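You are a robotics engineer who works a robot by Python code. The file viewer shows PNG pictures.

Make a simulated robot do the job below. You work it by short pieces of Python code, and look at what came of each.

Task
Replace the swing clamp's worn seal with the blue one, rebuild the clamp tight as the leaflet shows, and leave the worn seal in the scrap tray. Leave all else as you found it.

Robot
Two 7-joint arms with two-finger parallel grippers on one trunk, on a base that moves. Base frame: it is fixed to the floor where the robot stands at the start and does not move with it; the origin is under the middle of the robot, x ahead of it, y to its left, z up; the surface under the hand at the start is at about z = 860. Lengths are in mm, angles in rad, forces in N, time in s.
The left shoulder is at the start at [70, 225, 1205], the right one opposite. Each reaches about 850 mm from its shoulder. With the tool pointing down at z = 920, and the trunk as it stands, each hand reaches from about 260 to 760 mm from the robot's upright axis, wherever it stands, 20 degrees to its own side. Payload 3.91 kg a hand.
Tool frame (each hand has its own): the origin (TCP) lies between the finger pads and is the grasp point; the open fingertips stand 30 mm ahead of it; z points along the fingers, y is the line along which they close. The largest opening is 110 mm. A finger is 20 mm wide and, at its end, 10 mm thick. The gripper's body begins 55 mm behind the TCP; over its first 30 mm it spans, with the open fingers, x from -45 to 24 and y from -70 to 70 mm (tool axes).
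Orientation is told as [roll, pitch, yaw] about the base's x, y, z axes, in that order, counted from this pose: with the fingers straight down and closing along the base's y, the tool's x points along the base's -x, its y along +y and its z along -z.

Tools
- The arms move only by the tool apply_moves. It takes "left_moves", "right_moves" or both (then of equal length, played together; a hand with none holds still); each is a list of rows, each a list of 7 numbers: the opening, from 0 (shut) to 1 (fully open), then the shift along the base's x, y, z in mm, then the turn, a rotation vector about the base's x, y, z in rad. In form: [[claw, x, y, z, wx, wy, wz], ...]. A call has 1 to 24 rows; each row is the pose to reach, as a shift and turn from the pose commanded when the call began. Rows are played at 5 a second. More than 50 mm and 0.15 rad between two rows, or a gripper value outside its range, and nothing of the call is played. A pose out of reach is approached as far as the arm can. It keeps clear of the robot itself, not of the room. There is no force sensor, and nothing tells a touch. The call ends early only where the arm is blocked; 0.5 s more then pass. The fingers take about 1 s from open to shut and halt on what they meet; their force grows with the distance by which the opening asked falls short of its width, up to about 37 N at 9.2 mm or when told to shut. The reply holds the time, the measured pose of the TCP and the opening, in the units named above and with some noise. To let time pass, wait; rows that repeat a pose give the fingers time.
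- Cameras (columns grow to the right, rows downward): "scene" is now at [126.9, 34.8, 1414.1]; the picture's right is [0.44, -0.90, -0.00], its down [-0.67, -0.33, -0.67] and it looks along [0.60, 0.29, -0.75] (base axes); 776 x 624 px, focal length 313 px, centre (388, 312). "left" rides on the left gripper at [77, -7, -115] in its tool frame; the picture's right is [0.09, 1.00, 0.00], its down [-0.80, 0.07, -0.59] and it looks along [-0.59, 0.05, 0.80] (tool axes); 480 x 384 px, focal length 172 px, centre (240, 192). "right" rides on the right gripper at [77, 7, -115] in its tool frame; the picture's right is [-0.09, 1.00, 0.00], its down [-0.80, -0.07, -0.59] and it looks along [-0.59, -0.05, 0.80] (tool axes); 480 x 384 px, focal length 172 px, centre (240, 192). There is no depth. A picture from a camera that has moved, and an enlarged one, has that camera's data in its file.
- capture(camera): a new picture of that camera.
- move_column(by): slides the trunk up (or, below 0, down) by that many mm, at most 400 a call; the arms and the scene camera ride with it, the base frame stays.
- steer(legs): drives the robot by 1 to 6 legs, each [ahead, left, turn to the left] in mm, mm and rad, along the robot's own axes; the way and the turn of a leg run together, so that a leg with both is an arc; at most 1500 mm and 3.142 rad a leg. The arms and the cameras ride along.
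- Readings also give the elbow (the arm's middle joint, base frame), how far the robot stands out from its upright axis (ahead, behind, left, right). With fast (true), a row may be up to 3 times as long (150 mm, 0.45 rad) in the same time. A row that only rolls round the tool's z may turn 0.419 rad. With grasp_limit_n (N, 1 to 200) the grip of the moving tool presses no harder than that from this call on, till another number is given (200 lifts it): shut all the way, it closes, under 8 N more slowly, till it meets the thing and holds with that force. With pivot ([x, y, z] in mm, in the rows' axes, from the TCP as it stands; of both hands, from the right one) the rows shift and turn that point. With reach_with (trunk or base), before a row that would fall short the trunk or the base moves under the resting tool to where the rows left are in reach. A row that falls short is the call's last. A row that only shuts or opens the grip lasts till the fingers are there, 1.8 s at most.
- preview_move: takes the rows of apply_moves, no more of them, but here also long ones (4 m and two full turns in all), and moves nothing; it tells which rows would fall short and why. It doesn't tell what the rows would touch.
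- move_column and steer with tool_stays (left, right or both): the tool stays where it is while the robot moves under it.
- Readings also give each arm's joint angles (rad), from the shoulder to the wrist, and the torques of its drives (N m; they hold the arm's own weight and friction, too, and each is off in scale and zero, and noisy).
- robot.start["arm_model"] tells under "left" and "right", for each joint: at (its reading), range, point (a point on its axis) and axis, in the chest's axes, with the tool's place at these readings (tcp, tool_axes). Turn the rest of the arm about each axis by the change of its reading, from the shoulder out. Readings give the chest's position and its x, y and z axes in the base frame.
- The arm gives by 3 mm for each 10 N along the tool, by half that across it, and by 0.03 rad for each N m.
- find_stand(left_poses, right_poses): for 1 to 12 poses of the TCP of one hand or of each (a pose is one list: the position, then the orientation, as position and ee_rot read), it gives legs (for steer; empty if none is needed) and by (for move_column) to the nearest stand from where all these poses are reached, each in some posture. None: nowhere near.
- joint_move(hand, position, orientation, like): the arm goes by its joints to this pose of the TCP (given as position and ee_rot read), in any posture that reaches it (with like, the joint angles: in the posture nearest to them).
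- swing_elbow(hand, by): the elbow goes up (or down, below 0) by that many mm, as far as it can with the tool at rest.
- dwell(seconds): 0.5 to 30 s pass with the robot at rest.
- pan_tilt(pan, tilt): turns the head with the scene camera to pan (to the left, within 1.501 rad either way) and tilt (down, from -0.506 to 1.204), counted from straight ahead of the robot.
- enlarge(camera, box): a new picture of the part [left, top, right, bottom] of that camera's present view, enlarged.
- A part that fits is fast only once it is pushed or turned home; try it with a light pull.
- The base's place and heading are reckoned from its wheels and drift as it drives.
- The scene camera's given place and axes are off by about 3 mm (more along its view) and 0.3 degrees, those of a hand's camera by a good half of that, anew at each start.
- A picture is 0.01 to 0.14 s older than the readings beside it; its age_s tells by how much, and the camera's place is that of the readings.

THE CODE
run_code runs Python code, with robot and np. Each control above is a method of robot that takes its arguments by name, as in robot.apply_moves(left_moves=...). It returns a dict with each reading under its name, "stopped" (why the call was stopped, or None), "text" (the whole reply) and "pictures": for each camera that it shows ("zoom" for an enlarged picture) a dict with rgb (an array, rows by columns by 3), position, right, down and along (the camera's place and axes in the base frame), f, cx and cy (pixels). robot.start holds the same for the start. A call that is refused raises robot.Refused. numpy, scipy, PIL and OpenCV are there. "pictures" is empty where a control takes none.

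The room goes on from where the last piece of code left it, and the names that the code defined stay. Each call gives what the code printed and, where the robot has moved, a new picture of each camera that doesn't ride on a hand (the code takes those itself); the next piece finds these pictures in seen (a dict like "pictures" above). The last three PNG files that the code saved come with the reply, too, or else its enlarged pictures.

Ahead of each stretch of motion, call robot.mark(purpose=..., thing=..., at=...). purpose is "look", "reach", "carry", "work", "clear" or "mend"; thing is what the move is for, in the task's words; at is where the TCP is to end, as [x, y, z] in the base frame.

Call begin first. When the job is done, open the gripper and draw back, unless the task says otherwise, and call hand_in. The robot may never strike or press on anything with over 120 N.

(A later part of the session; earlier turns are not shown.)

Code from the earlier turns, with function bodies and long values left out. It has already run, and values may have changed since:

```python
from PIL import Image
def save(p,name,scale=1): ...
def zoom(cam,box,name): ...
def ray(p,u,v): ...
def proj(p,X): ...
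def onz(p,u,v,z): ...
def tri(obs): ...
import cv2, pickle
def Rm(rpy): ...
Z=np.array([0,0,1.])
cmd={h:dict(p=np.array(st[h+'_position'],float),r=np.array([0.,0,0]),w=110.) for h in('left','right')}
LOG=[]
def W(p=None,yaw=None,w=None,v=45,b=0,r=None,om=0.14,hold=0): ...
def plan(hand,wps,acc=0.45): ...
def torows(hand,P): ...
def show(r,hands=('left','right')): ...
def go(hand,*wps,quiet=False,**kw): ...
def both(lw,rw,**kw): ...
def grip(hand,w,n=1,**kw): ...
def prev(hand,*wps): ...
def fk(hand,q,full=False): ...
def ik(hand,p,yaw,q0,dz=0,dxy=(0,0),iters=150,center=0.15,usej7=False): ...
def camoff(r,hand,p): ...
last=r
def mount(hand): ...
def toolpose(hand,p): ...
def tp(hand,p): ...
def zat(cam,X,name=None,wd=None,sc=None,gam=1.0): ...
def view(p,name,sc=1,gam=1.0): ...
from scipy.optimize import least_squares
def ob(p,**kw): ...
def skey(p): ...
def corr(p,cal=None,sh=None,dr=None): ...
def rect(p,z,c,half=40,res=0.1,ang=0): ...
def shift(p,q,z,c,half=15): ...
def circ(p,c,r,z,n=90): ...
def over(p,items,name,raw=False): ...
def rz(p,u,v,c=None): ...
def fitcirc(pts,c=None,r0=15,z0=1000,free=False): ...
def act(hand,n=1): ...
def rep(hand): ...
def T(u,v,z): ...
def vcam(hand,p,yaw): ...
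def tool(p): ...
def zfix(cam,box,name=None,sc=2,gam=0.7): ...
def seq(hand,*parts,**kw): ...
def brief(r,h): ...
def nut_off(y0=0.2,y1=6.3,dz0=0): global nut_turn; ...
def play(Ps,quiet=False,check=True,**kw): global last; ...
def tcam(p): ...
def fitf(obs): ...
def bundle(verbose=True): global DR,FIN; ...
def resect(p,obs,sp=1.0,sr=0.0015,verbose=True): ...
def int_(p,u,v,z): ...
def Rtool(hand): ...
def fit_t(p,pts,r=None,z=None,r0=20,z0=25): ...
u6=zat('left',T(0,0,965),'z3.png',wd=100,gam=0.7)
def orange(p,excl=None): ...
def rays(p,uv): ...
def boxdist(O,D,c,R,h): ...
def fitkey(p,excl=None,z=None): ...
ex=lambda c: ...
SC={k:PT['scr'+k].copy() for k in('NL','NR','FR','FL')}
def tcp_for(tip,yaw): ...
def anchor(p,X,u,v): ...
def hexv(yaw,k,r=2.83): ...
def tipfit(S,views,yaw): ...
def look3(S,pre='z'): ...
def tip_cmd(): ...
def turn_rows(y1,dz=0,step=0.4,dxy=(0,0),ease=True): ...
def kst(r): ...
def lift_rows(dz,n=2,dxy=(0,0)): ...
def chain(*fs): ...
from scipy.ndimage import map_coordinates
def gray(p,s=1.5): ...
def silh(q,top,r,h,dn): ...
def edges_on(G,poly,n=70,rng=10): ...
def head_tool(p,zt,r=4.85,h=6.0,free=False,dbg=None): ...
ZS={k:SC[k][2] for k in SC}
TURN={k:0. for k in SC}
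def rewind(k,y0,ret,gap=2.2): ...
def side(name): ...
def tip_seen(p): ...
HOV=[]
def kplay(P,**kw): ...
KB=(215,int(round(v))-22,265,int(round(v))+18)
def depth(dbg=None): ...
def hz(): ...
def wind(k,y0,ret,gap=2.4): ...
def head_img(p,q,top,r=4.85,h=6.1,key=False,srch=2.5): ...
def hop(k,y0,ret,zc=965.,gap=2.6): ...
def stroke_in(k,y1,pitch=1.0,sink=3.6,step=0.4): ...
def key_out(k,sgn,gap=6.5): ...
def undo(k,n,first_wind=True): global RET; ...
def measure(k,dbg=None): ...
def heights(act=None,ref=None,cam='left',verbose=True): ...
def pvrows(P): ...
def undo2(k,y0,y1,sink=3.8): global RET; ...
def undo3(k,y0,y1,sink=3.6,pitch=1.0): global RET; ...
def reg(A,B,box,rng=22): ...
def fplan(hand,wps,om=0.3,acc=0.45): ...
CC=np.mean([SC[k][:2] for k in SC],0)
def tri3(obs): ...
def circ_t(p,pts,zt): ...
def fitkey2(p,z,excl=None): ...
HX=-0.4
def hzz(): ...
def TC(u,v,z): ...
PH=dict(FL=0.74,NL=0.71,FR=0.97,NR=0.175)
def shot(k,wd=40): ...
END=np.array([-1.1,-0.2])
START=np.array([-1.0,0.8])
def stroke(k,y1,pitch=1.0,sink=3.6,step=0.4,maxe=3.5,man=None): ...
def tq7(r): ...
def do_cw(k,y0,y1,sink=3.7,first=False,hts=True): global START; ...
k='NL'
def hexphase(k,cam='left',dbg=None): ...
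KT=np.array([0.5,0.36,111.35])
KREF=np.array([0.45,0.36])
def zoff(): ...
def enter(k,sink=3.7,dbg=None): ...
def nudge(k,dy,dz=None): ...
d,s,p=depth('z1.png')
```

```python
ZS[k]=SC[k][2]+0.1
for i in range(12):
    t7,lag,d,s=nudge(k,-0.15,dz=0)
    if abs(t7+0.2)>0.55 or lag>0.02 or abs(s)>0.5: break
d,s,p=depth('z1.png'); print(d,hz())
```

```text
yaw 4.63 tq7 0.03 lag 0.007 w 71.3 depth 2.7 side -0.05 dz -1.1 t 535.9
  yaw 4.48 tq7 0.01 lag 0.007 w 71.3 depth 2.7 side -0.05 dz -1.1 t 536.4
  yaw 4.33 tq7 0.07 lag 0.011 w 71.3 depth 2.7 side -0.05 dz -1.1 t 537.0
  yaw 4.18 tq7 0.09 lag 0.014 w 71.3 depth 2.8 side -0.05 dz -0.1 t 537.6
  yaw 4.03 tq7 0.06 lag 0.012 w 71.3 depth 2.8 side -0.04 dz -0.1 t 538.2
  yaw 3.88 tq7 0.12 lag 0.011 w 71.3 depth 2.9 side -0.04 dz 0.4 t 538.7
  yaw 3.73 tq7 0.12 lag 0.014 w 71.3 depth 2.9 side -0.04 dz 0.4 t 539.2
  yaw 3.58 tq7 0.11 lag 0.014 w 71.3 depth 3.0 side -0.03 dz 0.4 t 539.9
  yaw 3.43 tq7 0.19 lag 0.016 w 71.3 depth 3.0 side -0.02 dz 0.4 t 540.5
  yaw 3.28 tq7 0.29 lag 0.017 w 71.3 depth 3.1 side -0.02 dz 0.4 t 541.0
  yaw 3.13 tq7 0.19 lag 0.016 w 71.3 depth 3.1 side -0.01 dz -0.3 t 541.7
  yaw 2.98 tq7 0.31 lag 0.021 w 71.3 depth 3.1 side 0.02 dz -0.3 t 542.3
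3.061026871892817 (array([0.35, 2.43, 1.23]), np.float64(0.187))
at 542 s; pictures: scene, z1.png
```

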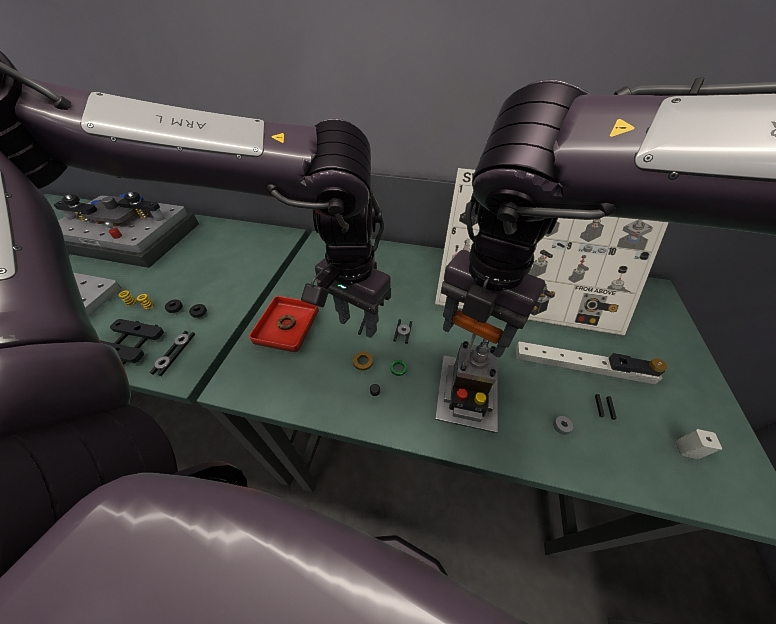

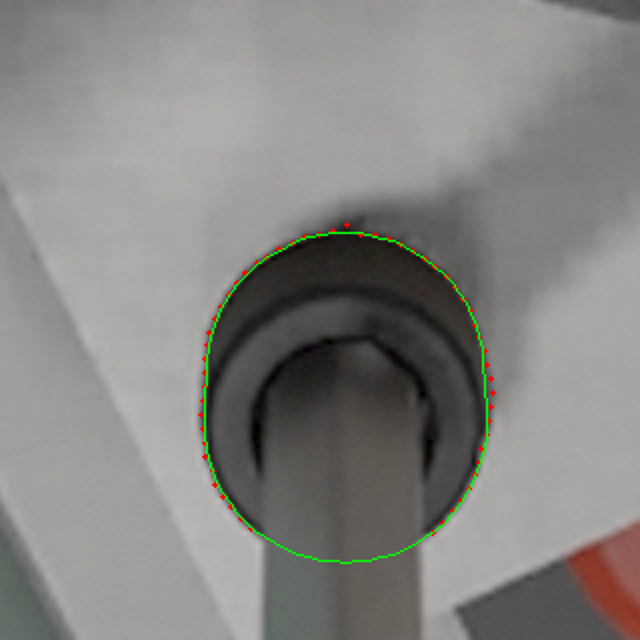

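```python
for c,r in LOG:
    if 150<r['t']<283 and c['right']['p'][2]>1060 and abs(c['right']['p'][0]-545)<15:
        y=c['right']['r'][2]; print(r['t'],c['right']['p'].round(1),round(y,2),'dz',round(r['right_position'][2]-c['right']['p'][2],1),'lag',round((r['right_ee_rot'][2]-y+np.pi)%(2*np.pi)-np.pi,3),'tq7',r['right_joint torques'][6])
pk=zfix('right',(150,90,330,234),'z1.png')
now=zat('left',np.r_[CC,950],'z2.png',wd=100,sc=2,gam=0.6)
```

```text
220.5 [ 545.1  -11.4 1083.4] 0.23 dz 0.2 lag -0.002 tq7 -0.21
221.3 [ 545.3  -12.6 1076.8] 0.23 dz 2.1 lag -0.001 tq7 -0.22
222.5 [ 545.3  -12.7 1076.8] 0.33 dz 2.1 lag 0.003 tq7 -0.25
223.5 [ 545.2  -12.9 1076.8] 0.48 dz 2.1 lag -0.001 tq7 -0.27
224.9 [ 545.3  -13.3 1076.8] 0.8 dz -0.1 lag -0.001 tq7 -0.27
226.2 [ 545.4  -13.6 1076.8] 1.1 dz 0.1 lag 0.0 tq7 -0.29
227.6 [ 545.7  -13.9 1076.8] 1.38 dz 0.1 lag -0.001 tq7 -0.3
230.8 [ 545.3  -12.5 1077.1] 6.4 dz 1.1 lag -0.002 tq7 -0.28
235.7 [ 545.4  -12.4 1083.1] 0.08 dz -1.5 lag 0.006 tq7 -0.26
240.2 [ 544.9  -12.1 1078.5] 6.4 dz 0.2 lag 0.006 tq7 -0.27
244.5 [ 546.9  -11.  1084. ] 0.08 dz -0.3 lag 0.004 tq7 -0.18
249.2 [ 546.6  -11.6 1079.2] 6.39 dz 0.3 lag 0.007 tq7 -0.18
253.4 [ 546.4  -11.  1085. ] 0.07 dz -0.2 lag 0.005 tq7 -0.26
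258.1 [ 546.6  -11.5 1080.2] 6.38 dz 1.3 lag 0.008 tq7 -0.25
262.3 [ 546.5  -11.  1086. ] 0.07 dz -0.8 lag 0.005 tq7 -0.2
267.0 [ 546.6  -11.5 1081.2] 6.38 dz 2.1 lag 0.004 tq7 -0.27
267.8 [ 546.6  -11.5 1088.2] 6.38 dz 0.6 lag 0.004 tq7 -0.28
271.8 [ 534.9   33.1 1086.1] 0.7 dz 1.8 lag 0.002 tq7 -0.15
272.5 [ 534.1   34.7 1088.7] 0.7 dz -0.7 lag 0.001 tq7 -0.3
274.2 [ 534.6   34.3 1084.6] 0.78 dz 0.7 lag 0.004 tq7 -0.21
275.4 [ 534.6   34.3 1084.6] 0.78 dz 0.7 lag 0.004 tq7 -0.25
276.6 [ 534.6   34.3 1078.6] 0.78 dz 1.3 lag 0.004 tq7 -0.21
277.8 [ 534.6   34.3 1064.6] 0.78 dz 0.0 lag 0.003 tq7 -0.18
278.5 [ 534.6   34.3 1064.6] 0.78 dz -0.2 lag 0.007 tq7 -0.26
282.0 [ 535.3   35.1 1065.3] 5.99 dz 0.5 lag 0.007 tq7 -0.21
at 542 s; pictures: z1.png, z2.png
```

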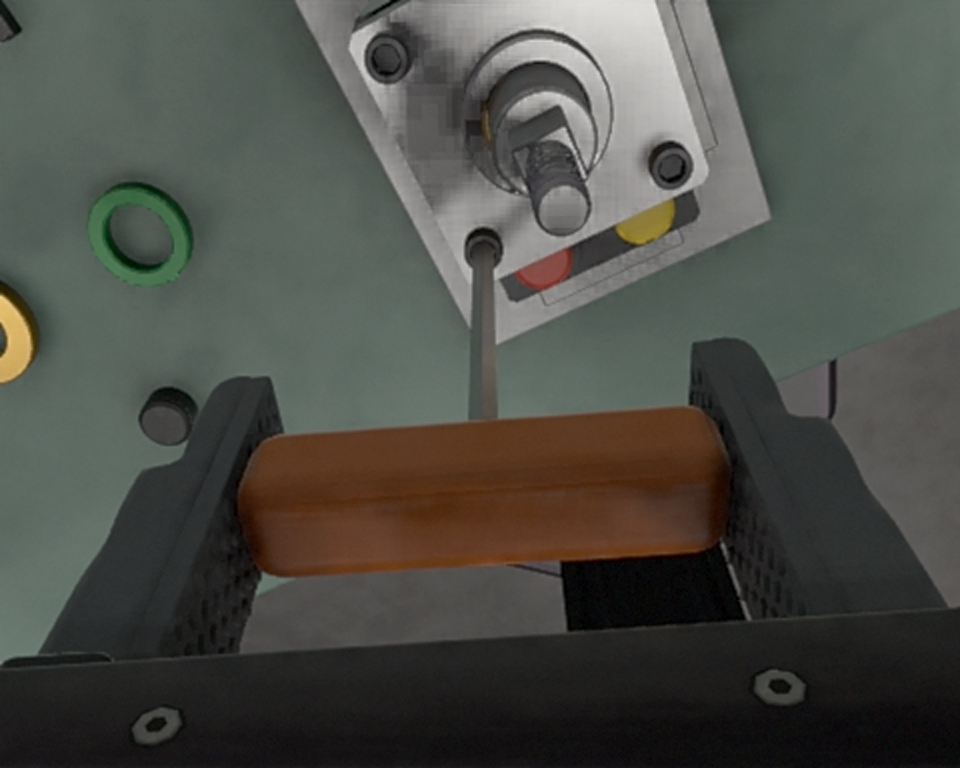

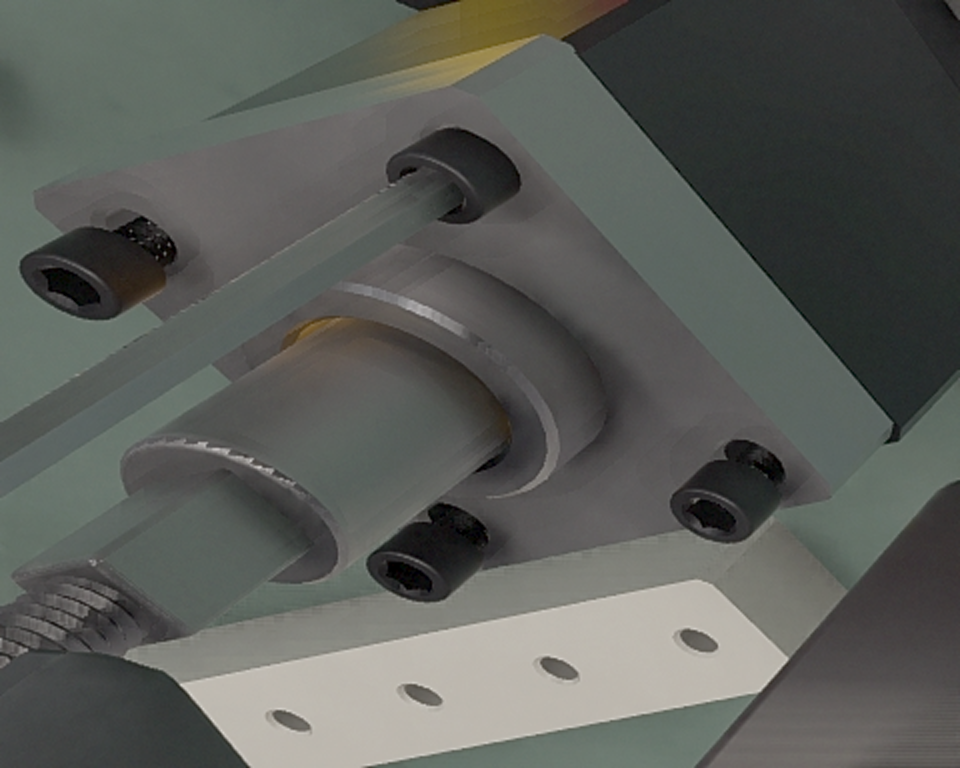

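```python
def hzz():
    p=zfix('right',(150,90,330,234)); x,e=fitkey(p,ex,z=KT[2]-108.8)
    return round(x[2]+(x[0]-HX)*(x[2]+115)/(77-HX),2) if e<0.12 else KT[2]-108.8
ZS['NL']=SC['NL'][2]+0.1
key_out('NL',-1)
for k_ in ('FL','FR','NR'): ZS[k_]=SC[k_][2]+4.4
k='FL'; robot.mark(purpose='work',thing='cover screw, with the hex key',at=[float(v) for v in tcp_for(np.r_[SC[k][:2],952.],0.75)])
r=hop(k,PH[k]+5*np.pi/3+0.03,START,zc=967,gap=5.5); kst(r)
# same window as the old picture
def samezoom(p_old,cam='left'):
    s=p_old['f']/171.7; l=240-p_old['cx']/s; t=192-p_old['cy']/s
    return zfix(cam,(round(l),round(t),round(l+960/s),round(t+768/s)),gam=0.6)
now=samezoom(u6); Image.fromarray(now['rgb']).save('z1.png')
bl=np.dstack([cv2.cvtColor(u6['rgb'],cv2.COLOR_RGB2GRAY)]+[cv2.cvtColor(now['rgb'],cv2.COLOR_RGB2GRAY)]*2); Image.fromarray(np.clip(bl*1.7,0,255).astype(np.uint8)).save('z2.png')
for nm,box in dict(NL=(478,64,622,168),boss=(600,230,725,420),cornerFL=(900,400,945,455),cornerNR=(130,125,175,160),rack=(620,560,840,640)).items():
    try: print(nm,reg(u6['rgb'],now['rgb'],box,rng=14))
    except Exception as e_: print(nm,'-')
```

```text
(fast rows)
t 545.5 yaw 6.01 d [-1.1  1.5 -0.5] rp [-0.003, 0.0] dyaw 0.002 w 71.3 tq [14.73, 5.05, 2.47, -6.67, -0.04, -0.06, -0.25] j7 -2.635
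NL (array([-4.5,  2.5]), 0.97)
boss (array([-14.  ,  -7.25]), 0.95)
cornerFL (array([9.5, 8.5]), 0.53)
cornerNR (array([-14.,  14.]), 0.17)
rack (array([-5.25, -3.75]), 0.41)
at 545 s; pictures: scene, z1.png, z2.png
```

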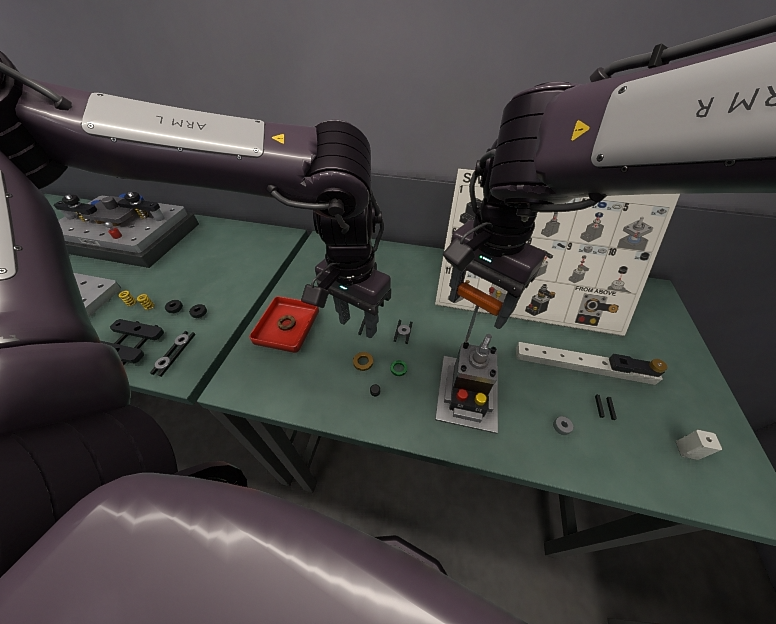

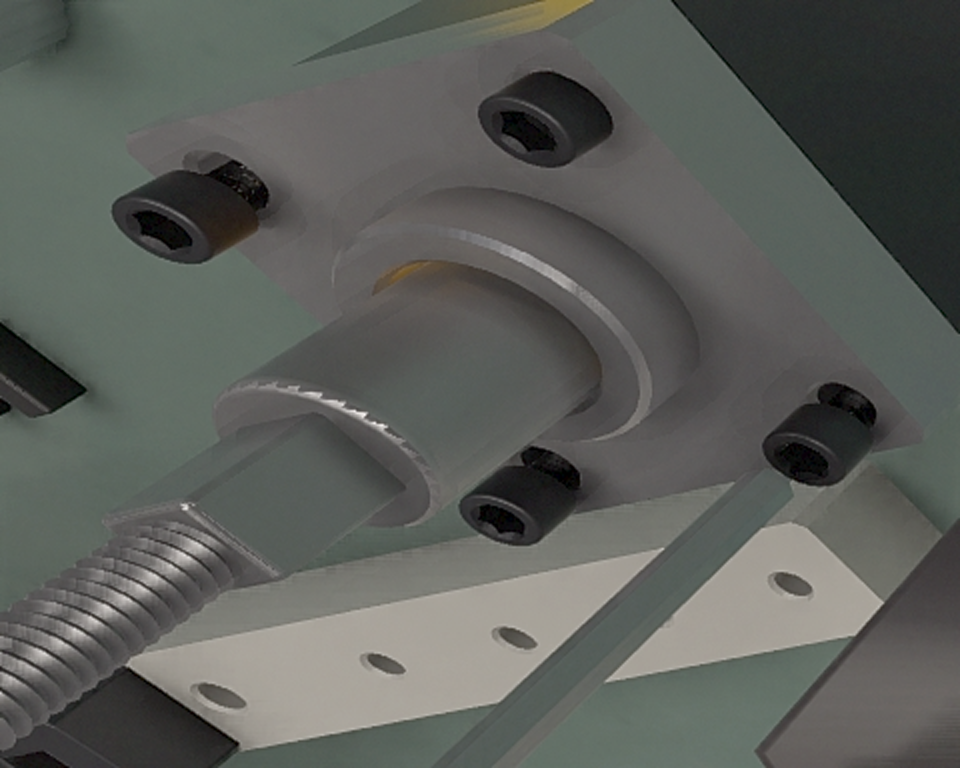

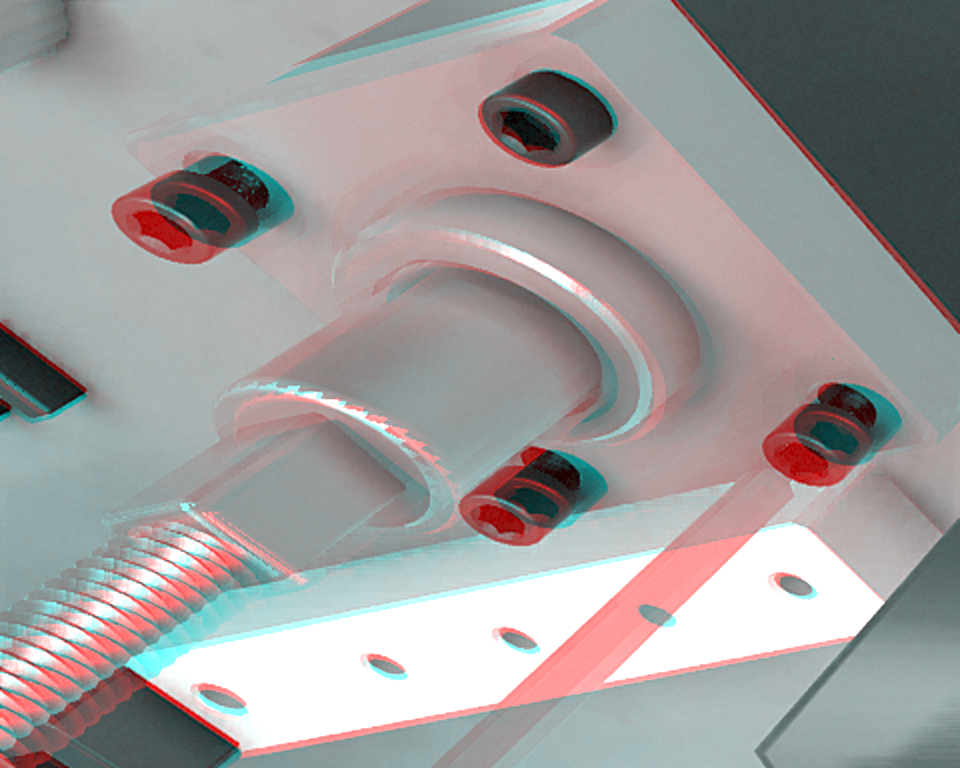

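```python
p1=zfix('right',(185,85,285,165),'z1.png',gam=0.7)
ps=zat('scene',np.r_[CC,945],'z2.png',wd=60,sc=1.25,gam=0.55)
pl=zat('left',np.r_[CC,940],'z3.png',wd=120,sc=2,gam=0.5)
```

```text
at 545 s; pictures: z1.png, z2.png, z3.png
```

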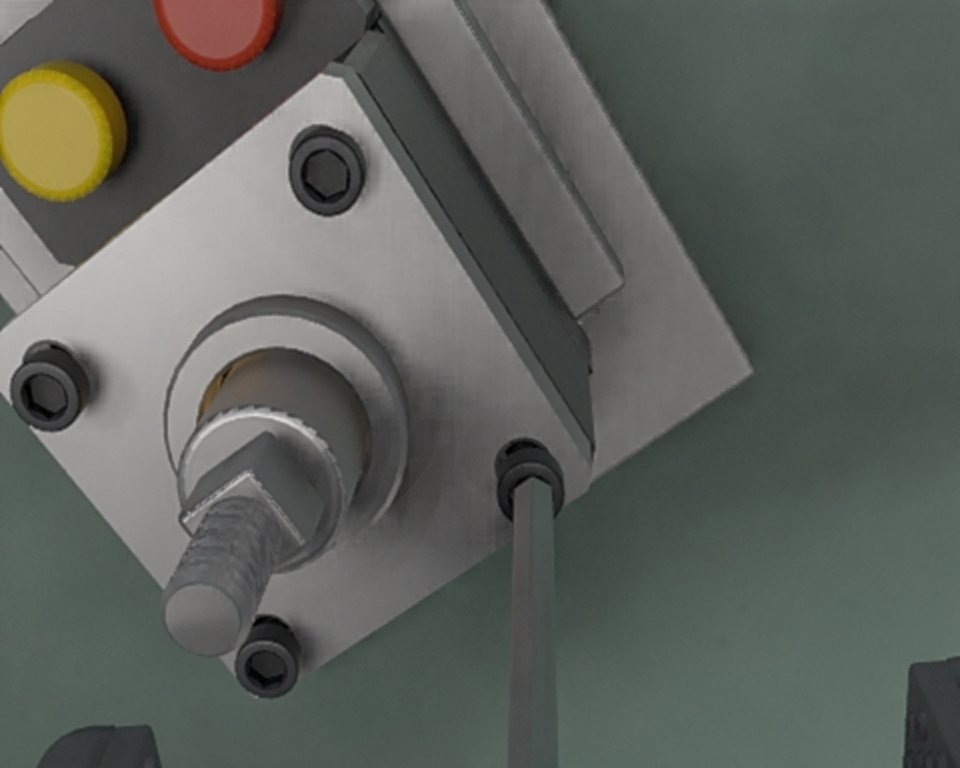

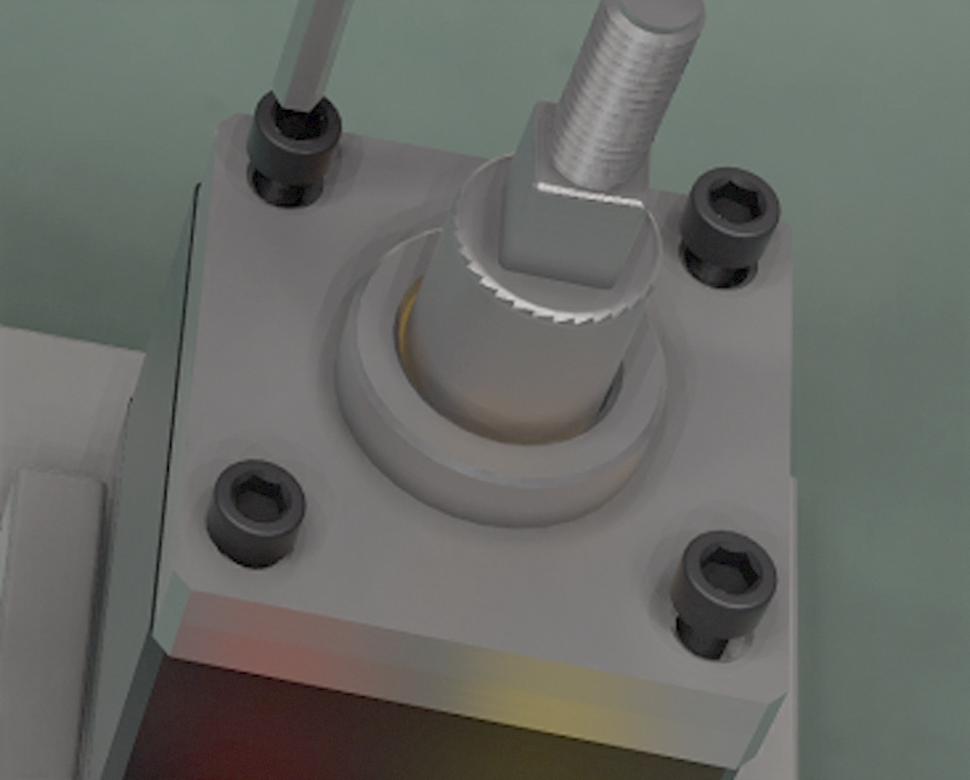

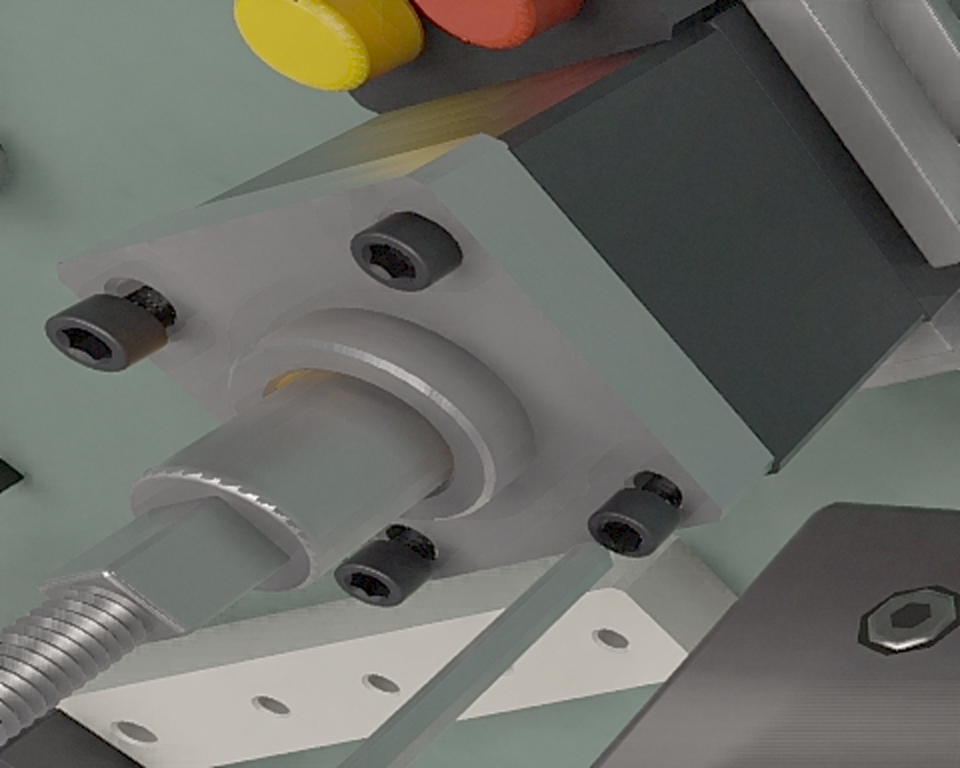

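```python
def turn_in(k,y1,step=0.4,follow=True):
    y0=cmd['right']['r'][2]; z1=max(ZS[k]+(y1-y0)/2/np.pi,SC[k][2]+0.2) if follow else ZS[k]; dz=z1-ZS[k]
    Q=turn_rows(y1,dz=dz,step=step); sh=SC[k][:2]-END-tip_cmd()[:2]; Q[:,:2]+=np.outer(np.clip((np.abs(Q[:,5]-y0)-0.3)/4,0,1),sh)
    r=kplay(Q); ZS[k]=z1; TURN[k]+=y0-y1-0.04
    lag=(r['right_ee_rot'][2]-y1+np.pi)%(2*np.pi)-np.pi; d,s,p=depth()
    print(f"  yaw {y1:.2f} turns {TURN[k]/2/np.pi:.2f} tq7 {tq7(r):.2f} lag {lag:.3f} depth {d:.1f} side {s:.2f} dz {r['right_position'][2]-cmd['right']['p'][2]:.1f} j7 {r['right_joint angles'][6]} t {r['t']}")
    return tq7(r),lag,d,s
def cw(k,y0,y1,first=False):
    global START
    if not first: key_out(k,-1); wind(k,y0,START,gap=5.5)
    off,d,s,z=enter(k); START=0.6*START+0.4*off
    if abs(s)>0.45 or d<0.6 or d>3.8 or z>2.6: depth('z1.png'); raise RuntimeError('not in')
    return turn_in(k,y1)
def pv_range(lo,hi):
    return [pvrows(turn_rows(y))[:22] for y in (lo,hi)]
print(pv_range(0.0,6.36))
k='FL'; TURN[k]=0
h0=heights('FL',ref=['NL'])
res=cw(k,None,0.05,first=True); h=heights('FL',ref=['NL'])
```

```text
['every row is in reach', 'every row is in reach']
   NL: up 0.10 (lat 0.00 fit 0.5/120)   NR: up 4.25 (lat -0.35 fit 0.5/92)   FR: up 4.74 (lat -0.33 fit 0.5/93)   FL: up 4.64 (lat 0.11 fit 0.4/69)
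FL hover [ 1.23 -0.94] 5.2 | near [-1.52  0.51] 1.8 fit 49 2.75 | again [1.13 0.41] 1.6 | in: depth 2.8 side -0.02 z 0.6
  yaw 0.05 turns 0.94 tq7 -0.21 lag 0.001 depth 0.1 side -0.16 dz -0.7 j7 2.887 t 551.1
   NL: up 0.10 (lat 0.00 fit 0.5/120)   NR: up 4.30 (lat -0.35 fit 0.4/92)   FR: up 4.63 (lat -0.35 fit 0.5/91)   FL: up 3.62 (lat 0.17 fit 0.5/68)
at 551 s; pictures: scene, 1510_zoom.png, 1512_zoom.png, 1514_zoom.png
```

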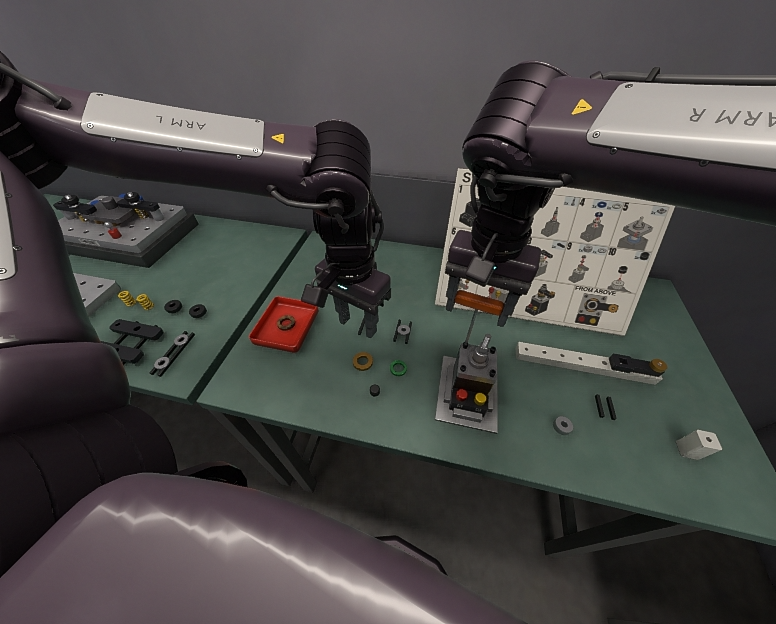

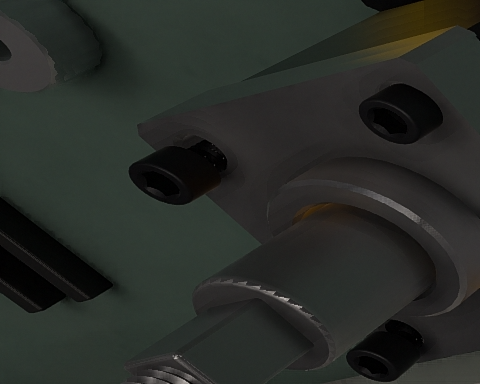

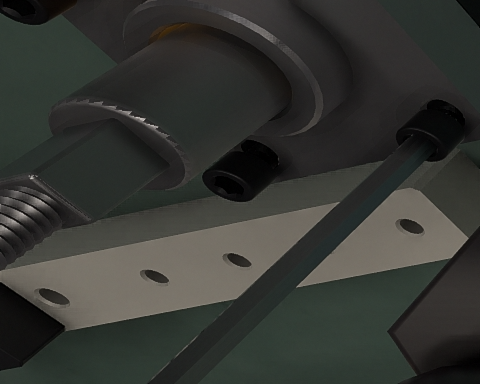

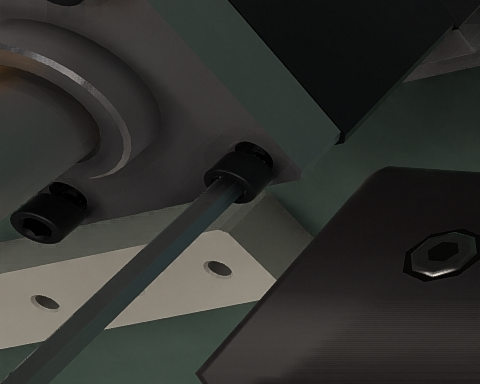

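```python
head_tool_old=head_tool
def head_tool(p,zt,r=4.85,h=6.0,free=False,dbg=None,full=False):
    q=tcam(p); G=gray(p); G2=gray(p,1.0); tipuv=proj(q,KT); sc=p['f']/253
    ok=lambda E:~((np.abs(E[:,0]-tipuv[0])<3.3*sc)&(E[:,1]>tipuv[1]-3.6*sc))
    c0=np.array([KT[0],KT[1],zt]); cen=proj(q,c0)
    pol,_=silh(q,c0,r,h,Z); _,_,P,N=edges_on(G,pol,n=110); low=P[:,1]>cen[1]-1.2*sc
    a_=np.linspace(-1.1,1.1,25); Rg=proj(q,c0+np.c_[r*np.cos(a_),r*np.sin(a_),0*a_+0.45]); Rn=(Rg-cen)/np.linalg.norm(Rg-cen,axis=1)[:,None]
    S=lambda G,E:map_coordinates(G,[E[:,1]-.5,E[:,0]-.5],order=1,mode='nearest'); best=None
    for du in np.arange(-4*sc,4*sc,2):
        for dv in np.arange(-4.5*sc,4.5*sc,2):
            Q=P+[du,dv]; m=ok(Q); Ia=S(G,Q[m]+2.5*N[m]); Ib=S(G,Q[m]-2.5*N[m]); c=np.clip((Ia-Ib)/(Ia+Ib),0,0.2)
            v=c[low[m]].mean()+0.25*c[~low[m]].mean()
            E=Rg+[du,dv]; Ia=S(G2,E-5*Rn); Ib=S(G2,E); v+=0.8*np.clip((Ia-Ib)/(Ia+Ib),0,0.15).mean()
            if best is None or v>best[0]: best=(v,du,dv)
    x=onz(q,*(cen+best[1:]),zt)[:2]; x0=x.copy()
    for rng in (4,3):
        pol,_=silh(q,np.r_[x,zt],r,h,Z); E,g,P,N=edges_on(G,pol,n=110,rng=rng); m=ok(P)&(g>2.0)&(P[:,1]>proj(q,np.r_[x,zt])[1]-2.5*sc); E=E[m]
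        def f(y):
            _,eq=silh(q,np.r_[y,zt],r,h,Z); return np.r_[(E@eq[:,:2].T+eq[:,2]).max(1),(y-x0)*8]
        s=least_squares(f,x,loss='cauchy',f_scale=1.2,x_scale=0.1); x=s.x
    if dbg is not None:
        im=p['rgb'].copy()
        for u,v in E: cv2.circle(im,(int(u),int(v)),1,(255,0,0),-1)
        cv2.polylines(im,[silh(q,np.r_[x,zt],r,h,Z)[0].round().astype(np.int32)],True,(0,255,0),1)
        if isinstance(dbg,list): dbg.append(im[220:480,370:620])
        else: Image.fromarray(im[200:520,320:640]).resize((640,640)).save(dbg)
    return np.r_[x,r,h],len(E),np.median(np.abs(s.fun))
L=[]; now=zfix('right',KB,gam=0.6)
for p_,zt in [(HOV[-3],116.5),(HOV[-2],113.2),(HOV[-1],113.0),(now,108.35),(HOV[-4],113.2),(HOV[-5],116),(HOV[-6],116),(HOV[-9],116.3)]:
    a=head_tool(p_,zt,dbg=L); b=head_tool_old(p_,zt); print((a[0][:2]-KREF).round(2),a[1],round(a[2],2),'old',(b[0][:2]-KREF).round(2),round(b[2],2))
Image.fromarray(np.vstack([np.hstack(L[:4]),np.hstack(L[4:])])).resize((1400,728)).save('z1.png')
```

```text
[-1.48 -0.56] 42 0.48 old [-1.42 -0.56] 0.54
[0.62 0.31] 42 0.42 old [1.58 0.09] 2.7
[-1.06  0.69] 41 0.28 old [-1.01  0.7 ] 0.38
[ 0.13 -0.02] 42 0.44 old [ 1.02 -0.14] 1.89
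[-0.34 -0.53] 42 0.45 old [-0.22 -0.53] 0.57
[-0.88  0.26] 42 0.45 old [-0.77  0.27] 0.65
[-0.25  0.41] 43 0.45 old [-0.23  0.42] 0.47
[-0.67  0.22] 42 0.41 old [-0.58  0.24] 0.87
at 551 s; pictures: z1.png
```

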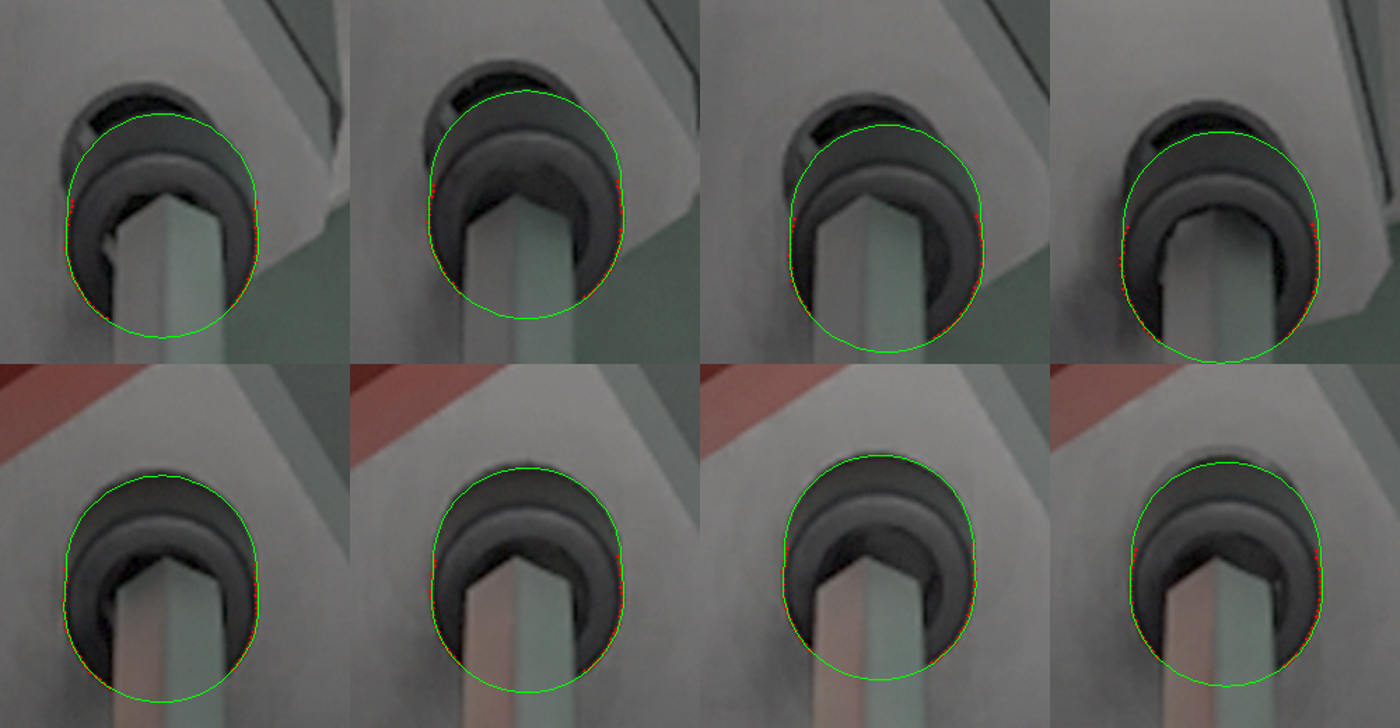

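```python
def enter(k,sink=3.7,dbg=None):
    e,gap,n,res,p=measure(k)
    if n<25 or res>1.4 or np.linalg.norm(e)>3.5: view(p,'z1.png'); print(e,gap,n,res); raise RuntimeError('check fit')
    off=(SC[k]-e-tip_cmd())[:2]
    kplay(lift_rows(-max(gap-1.6,0.5),1,0.75*e[:2]))
    e2,gap2,n,res,p=measure(k,dbg=dbg)
    print(k,'hover',e[:2].round(2),round(gap,1),'| near',e2[:2].round(2),round(gap2,1),'fit',n,round(res,2),end=' ')
    if np.linalg.norm(e2)>1.1:
        kplay(lift_rows(-0.2,1,0.8*e2[:2])); e2,gap2,n,res,p=measure(k,dbg=dbg); print('| again',e2[:2].round(2),round(gap2,1),end=' ')
    P=chain(lambda:lift_rows(-max(gap2-0.7,0.1),1,0.85*e2[:2]),lambda:lift_rows(ZS[k]-sink-tip_cmd()[2],2))
    r=kplay(P); d,s,p=depth(); z=zoff(); print('| in: depth',round(d,1),'side',round(s,2),'z',round(z,1))
    return off,d,s,z
ZS['FL']=SC['FL'][2]+3.55
for i in range(3):
    z0=ZS[k]; t7,lag,d,s=cw(k,6.375,0.05); h=heights(k,ref=['NL'],verbose=False); print('   height',round(h[k]-SC[k][2],2),'expected',round(ZS[k]-SC[k][2],2))
    if abs(h[k]-ZS[k])>0.45 or t7>0.1: break
```

```text
tip shift [ 0.986 -0.126] 34.6 handle 2.549999999999997
2.549999999999997 [ 0.986 -0.126] 34.56237
Traceback (most recent call last):
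  File "code170", line 16, in <module>
    z0=ZS[k]; t7,lag,d,s=cw(k,6.375,0.05); h=heights(k,ref=['NL'],verbose=False); print('   height',round(h[k]-SC[k][2],2),'expected',round(ZS[k]-SC[k][2],2))
                         ~~^^^^^^^^^^^^^^
  File "code168", line 12, in cw
    off,d,s,z=enter(k); START=0.6*START+0.4*off
              ~~~~~^^^
  File "code170", line 3, in enter
    e,gap,n,res,p=measure(k)
                  ~~~~~~~^^^
  File "code110", line 8, in measure
    if abs(h-(KT[2]-108.8))>0.7 or (np.abs(ts).max()>0.6 and q_>=25): view(p,'z1.png'); print(h,ts,q_); raise RuntimeError('key moved')
                                                                                                        ^^^^^^^^^^^^^^^^^^^^^^^^^^^^^^^
RuntimeError: key moved
at 556 s; pictures: scene, z1.png
```

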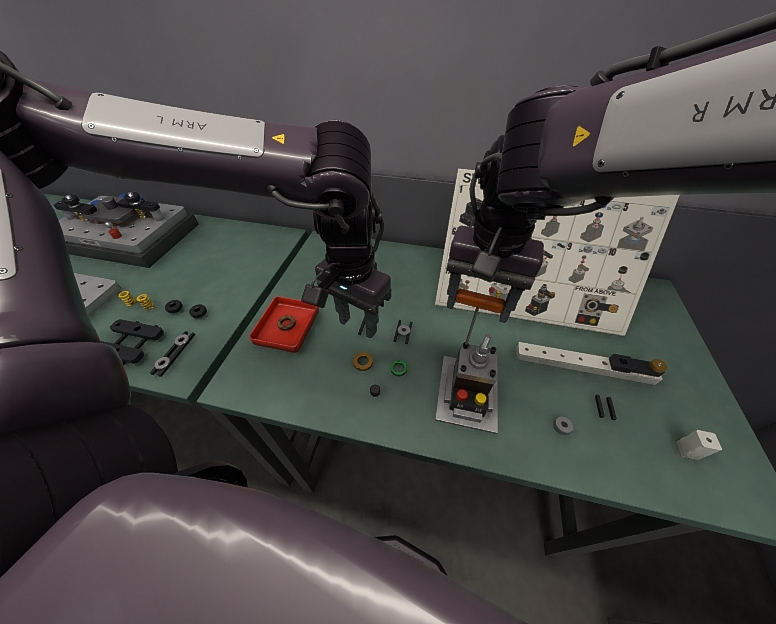

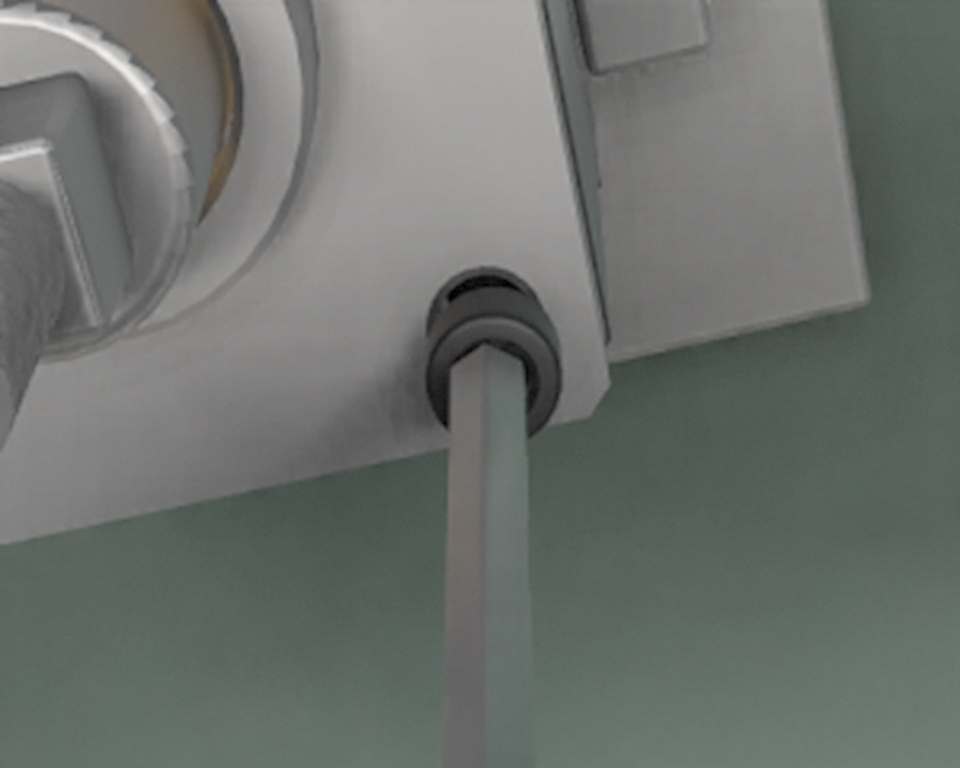

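```python
pk=zfix('right',(150,90,330,234),'z1.png')
for z in (2.5,4,5.5,7): print(z,fitkey(pk,ex,z=z))
pl=zat('left',np.r_[SC['FL'][:2],960],'z2.png',wd=50,sc=2,gam=0.6)
for c,r in LOG[-4:]: print(r['t'],c['right']['p'].round(1),round(c['right']['r'][2],2),(np.array(r['right_position'])-c['right']['p']).round(1),r['right_ee_rot'],r['right_gripper_width'],r['right_joint torques'])
print(tip_cmd(),ZS)
```

```text
2.5 (array([-0.355,  1.168,  6.963, -0.001, -0.002,  0.002]), np.float64(0.11749049839621105))
4 (array([-0.356,  1.166,  6.965, -0.001, -0.002,  0.002]), np.float64(0.09844025717736485))
5.5 (array([-0.362,  1.158,  6.974, -0.001, -0.002,  0.002]), np.float64(0.07911937600359244))
7 (array([-0.514,  0.958,  7.217, -0.001, -0.001,  0.002]), np.float64(0.052592648157453896))
547.5 [ 583.9   45.5 1067.2] 6.01 [-0.4  1.2  1.2] [-0.007, -0.003, -0.279] 71.3 [14.03, 4.79, 3.05, -6.62, 0.17, -0.04, -0.26]
551.1 [ 583.7   45.9 1066.3] 0.05 [-0.8  1.4 -0.7] [-0.005, 0.0, 0.051] 71.3 [14.51, 2.95, 6.46, -3.35, 0.27, 0.13, -0.21]
552.1 [ 583.7   45.9 1076.6] 0.1 [0.  2.5 0.7] [0.004, 0.002, 0.105] 71.3 [16.63, 2.56, 5.93, -4.16, -0.2, -0.05, -0.3]
556.0 [ 583.7   45.3 1075.6] 6.38 [-1.2  2.1  0.5] [-0.008, 0.001, 0.097] 71.3 [14.5, 5.36, 1.64, -6.71, -0.1, -0.03, -0.2]
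[583.201  45.634 964.247] {'NL': np.float64(955.2846045188196), 'NR': np.float64(959.6866263755257), 'FR': np.float64(959.5580553083646), 'FL': np.float64(958.7474391336984)}
at 556 s; pictures: z1.png, z2.png
```

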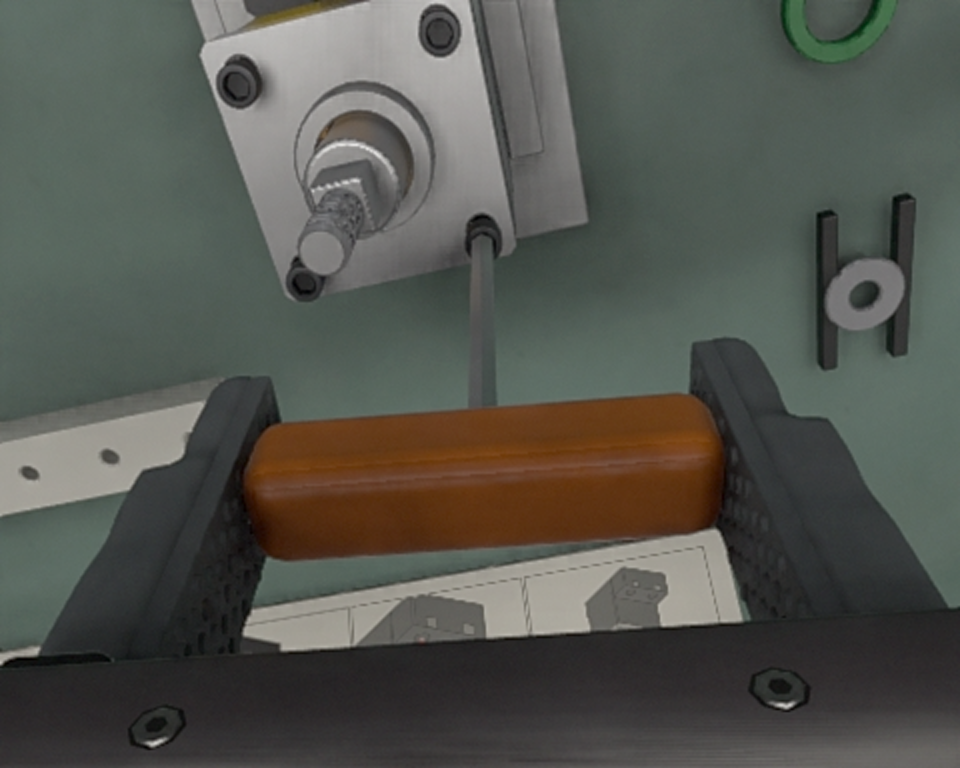

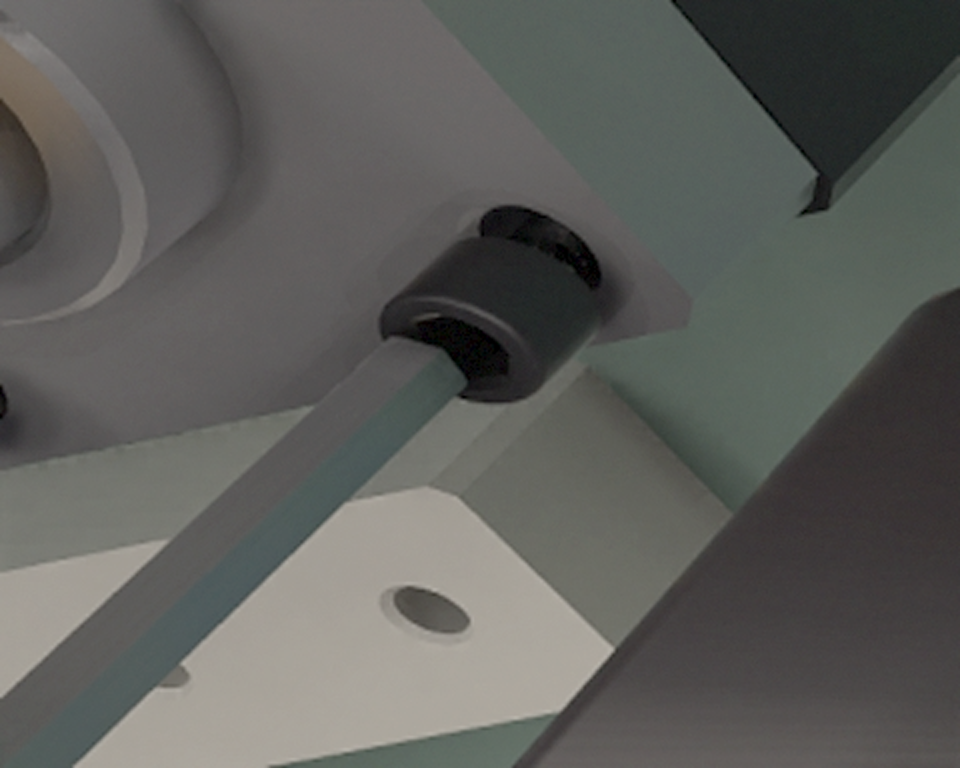

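```python
SLIPS=[]
def hzz():
    p=zfix('right',(150,90,330,234)); z=KT[2]-108.8
    x,e=fitkey(p,ex,z=z); h=x[2]+(x[0]-HX)*(x[2]+115)/(77-HX)
    if abs(h-z)>0.7: x,e=fitkey(p,ex,z=h); h=x[2]+(x[0]-HX)*(x[2]+115)/(77-HX)
    return round(h,2) if e<0.13 else np.nan
def recal(where):
    global KT,KREF
    h=hzz()
    if np.isnan(h) or abs(h-(KT[2]-108.8))<0.7: return False
    KT=np.r_[KT[:2],h+108.8]; p=zfix('right',KB,gam=0.6); ts,q_=tip_seen(p)
    if q_>22: KT[:2]+=ts
    KREF=KT[:2]+[-0.05,0]; SLIPS.append((last['t'],where,h)); print('   KEY SLID',where,'handle',h,'tip',KT,round(q_,1))
    if h>19: raise RuntimeError('reseat the key')
    return True
def measure(k,dbg=None):
    recal('before entering')
    p=zfix('right',KB,gam=0.6); P,R=toolpose('right',p); HOV.append(p)
    za=(P[2]+last['right_position'][2]+cmd['right']['p'][2])/3
    zt=za-ZS[k]; x,n,res=head_tool(p,zt,dbg=dbg); ts,q_=tip_seen(p)
    if np.abs(ts).max()>0.35: print('   tip shift',ts,round(q_,1))
    if np.abs(ts).max()>0.6 and q_>=25: view(p,'z1.png'); raise RuntimeError('key moved')
    return Rtool('right')@np.r_[x[:2]-KREF,0],zt-KT[2],n,res,p
def key_out(k,sgn,gap=6.5):
    y=cmd['right']['r'][2]
    P=chain(lambda:turn_rows(y-sgn*0.05),lambda:lift_rows(ZS[k]+gap-tip_cmd()[2],2))
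    r=kplay(P); dz=zoff()
    if dz<-3.0: kst(r); raise RuntimeError('key may be stuck')
    if recal('at the lift'): kplay(lift_rows(ZS[k]+gap-tip_cmd()[2],1))
    return dz
print(recal('lift or wind'))
t7,lag,d,s=cw(k,6.375,0.05,first=True); h=heights(k,ref=['NL'],verbose=False); print('   height',round(h[k]-SC[k][2],2),'expected',round(ZS[k]-SC[k][2],2))
if abs(h[k]-ZS[k])<0.45:
  for i in range(2):
    t7,lag,d,s=cw(k,6.375,0.05); h=heights(k,ref=['NL'],verbose=False); print('   height',round(h[k]-SC[k][2],2),'expected',round(ZS[k]-SC[k][2],2))
    if abs(h[k]-ZS[k])>0.45 or t7>0.1: break
```

```text
KEY SLID lift or wind handle 7.03 tip [  0.026   0.108 115.83 ] 33.9
True
FL hover [0.2  0.38] 1.0 | near [-0.05 -0.15] 0.0 fit 42 0.47 | in: depth 2.0 side -0.02 z -0.5
  yaw 0.05 turns 1.94 tq7 -0.24 lag 0.002 depth 1.8 side -0.03 dz 0.4 j7 2.901 t 561.2
   height 2.63 expected 2.54
FL hover [-0.48  0.05] 5.1 | near [-0.19 -0.32] 1.4 fit 43 0.56 | in: depth 1.7 side 0.0 z 0.5
  yaw 0.05 turns 2.94 tq7 -0.20 lag 0.001 depth 2.0 side -0.04 dz 0.1 j7 2.904 t 571.4
   height 1.62 expected 1.54
FL hover [0.28 0.05] 5.5 | near [-0.29 -0.27] 1.4 fit 42 0.37 | in: depth 1.9 side -0.01 z 0.2
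  yaw 0.05 turns 3.94 tq7 -0.11 lag 0.008 depth 1.9 side -0.03 dz -1.2 j7 2.882 t 581.5
   height 0.54 expected 0.53
at 581 s; pictures: scene, 1598_zoom.png, 1600_zoom.png, 1602_zoom.png
```

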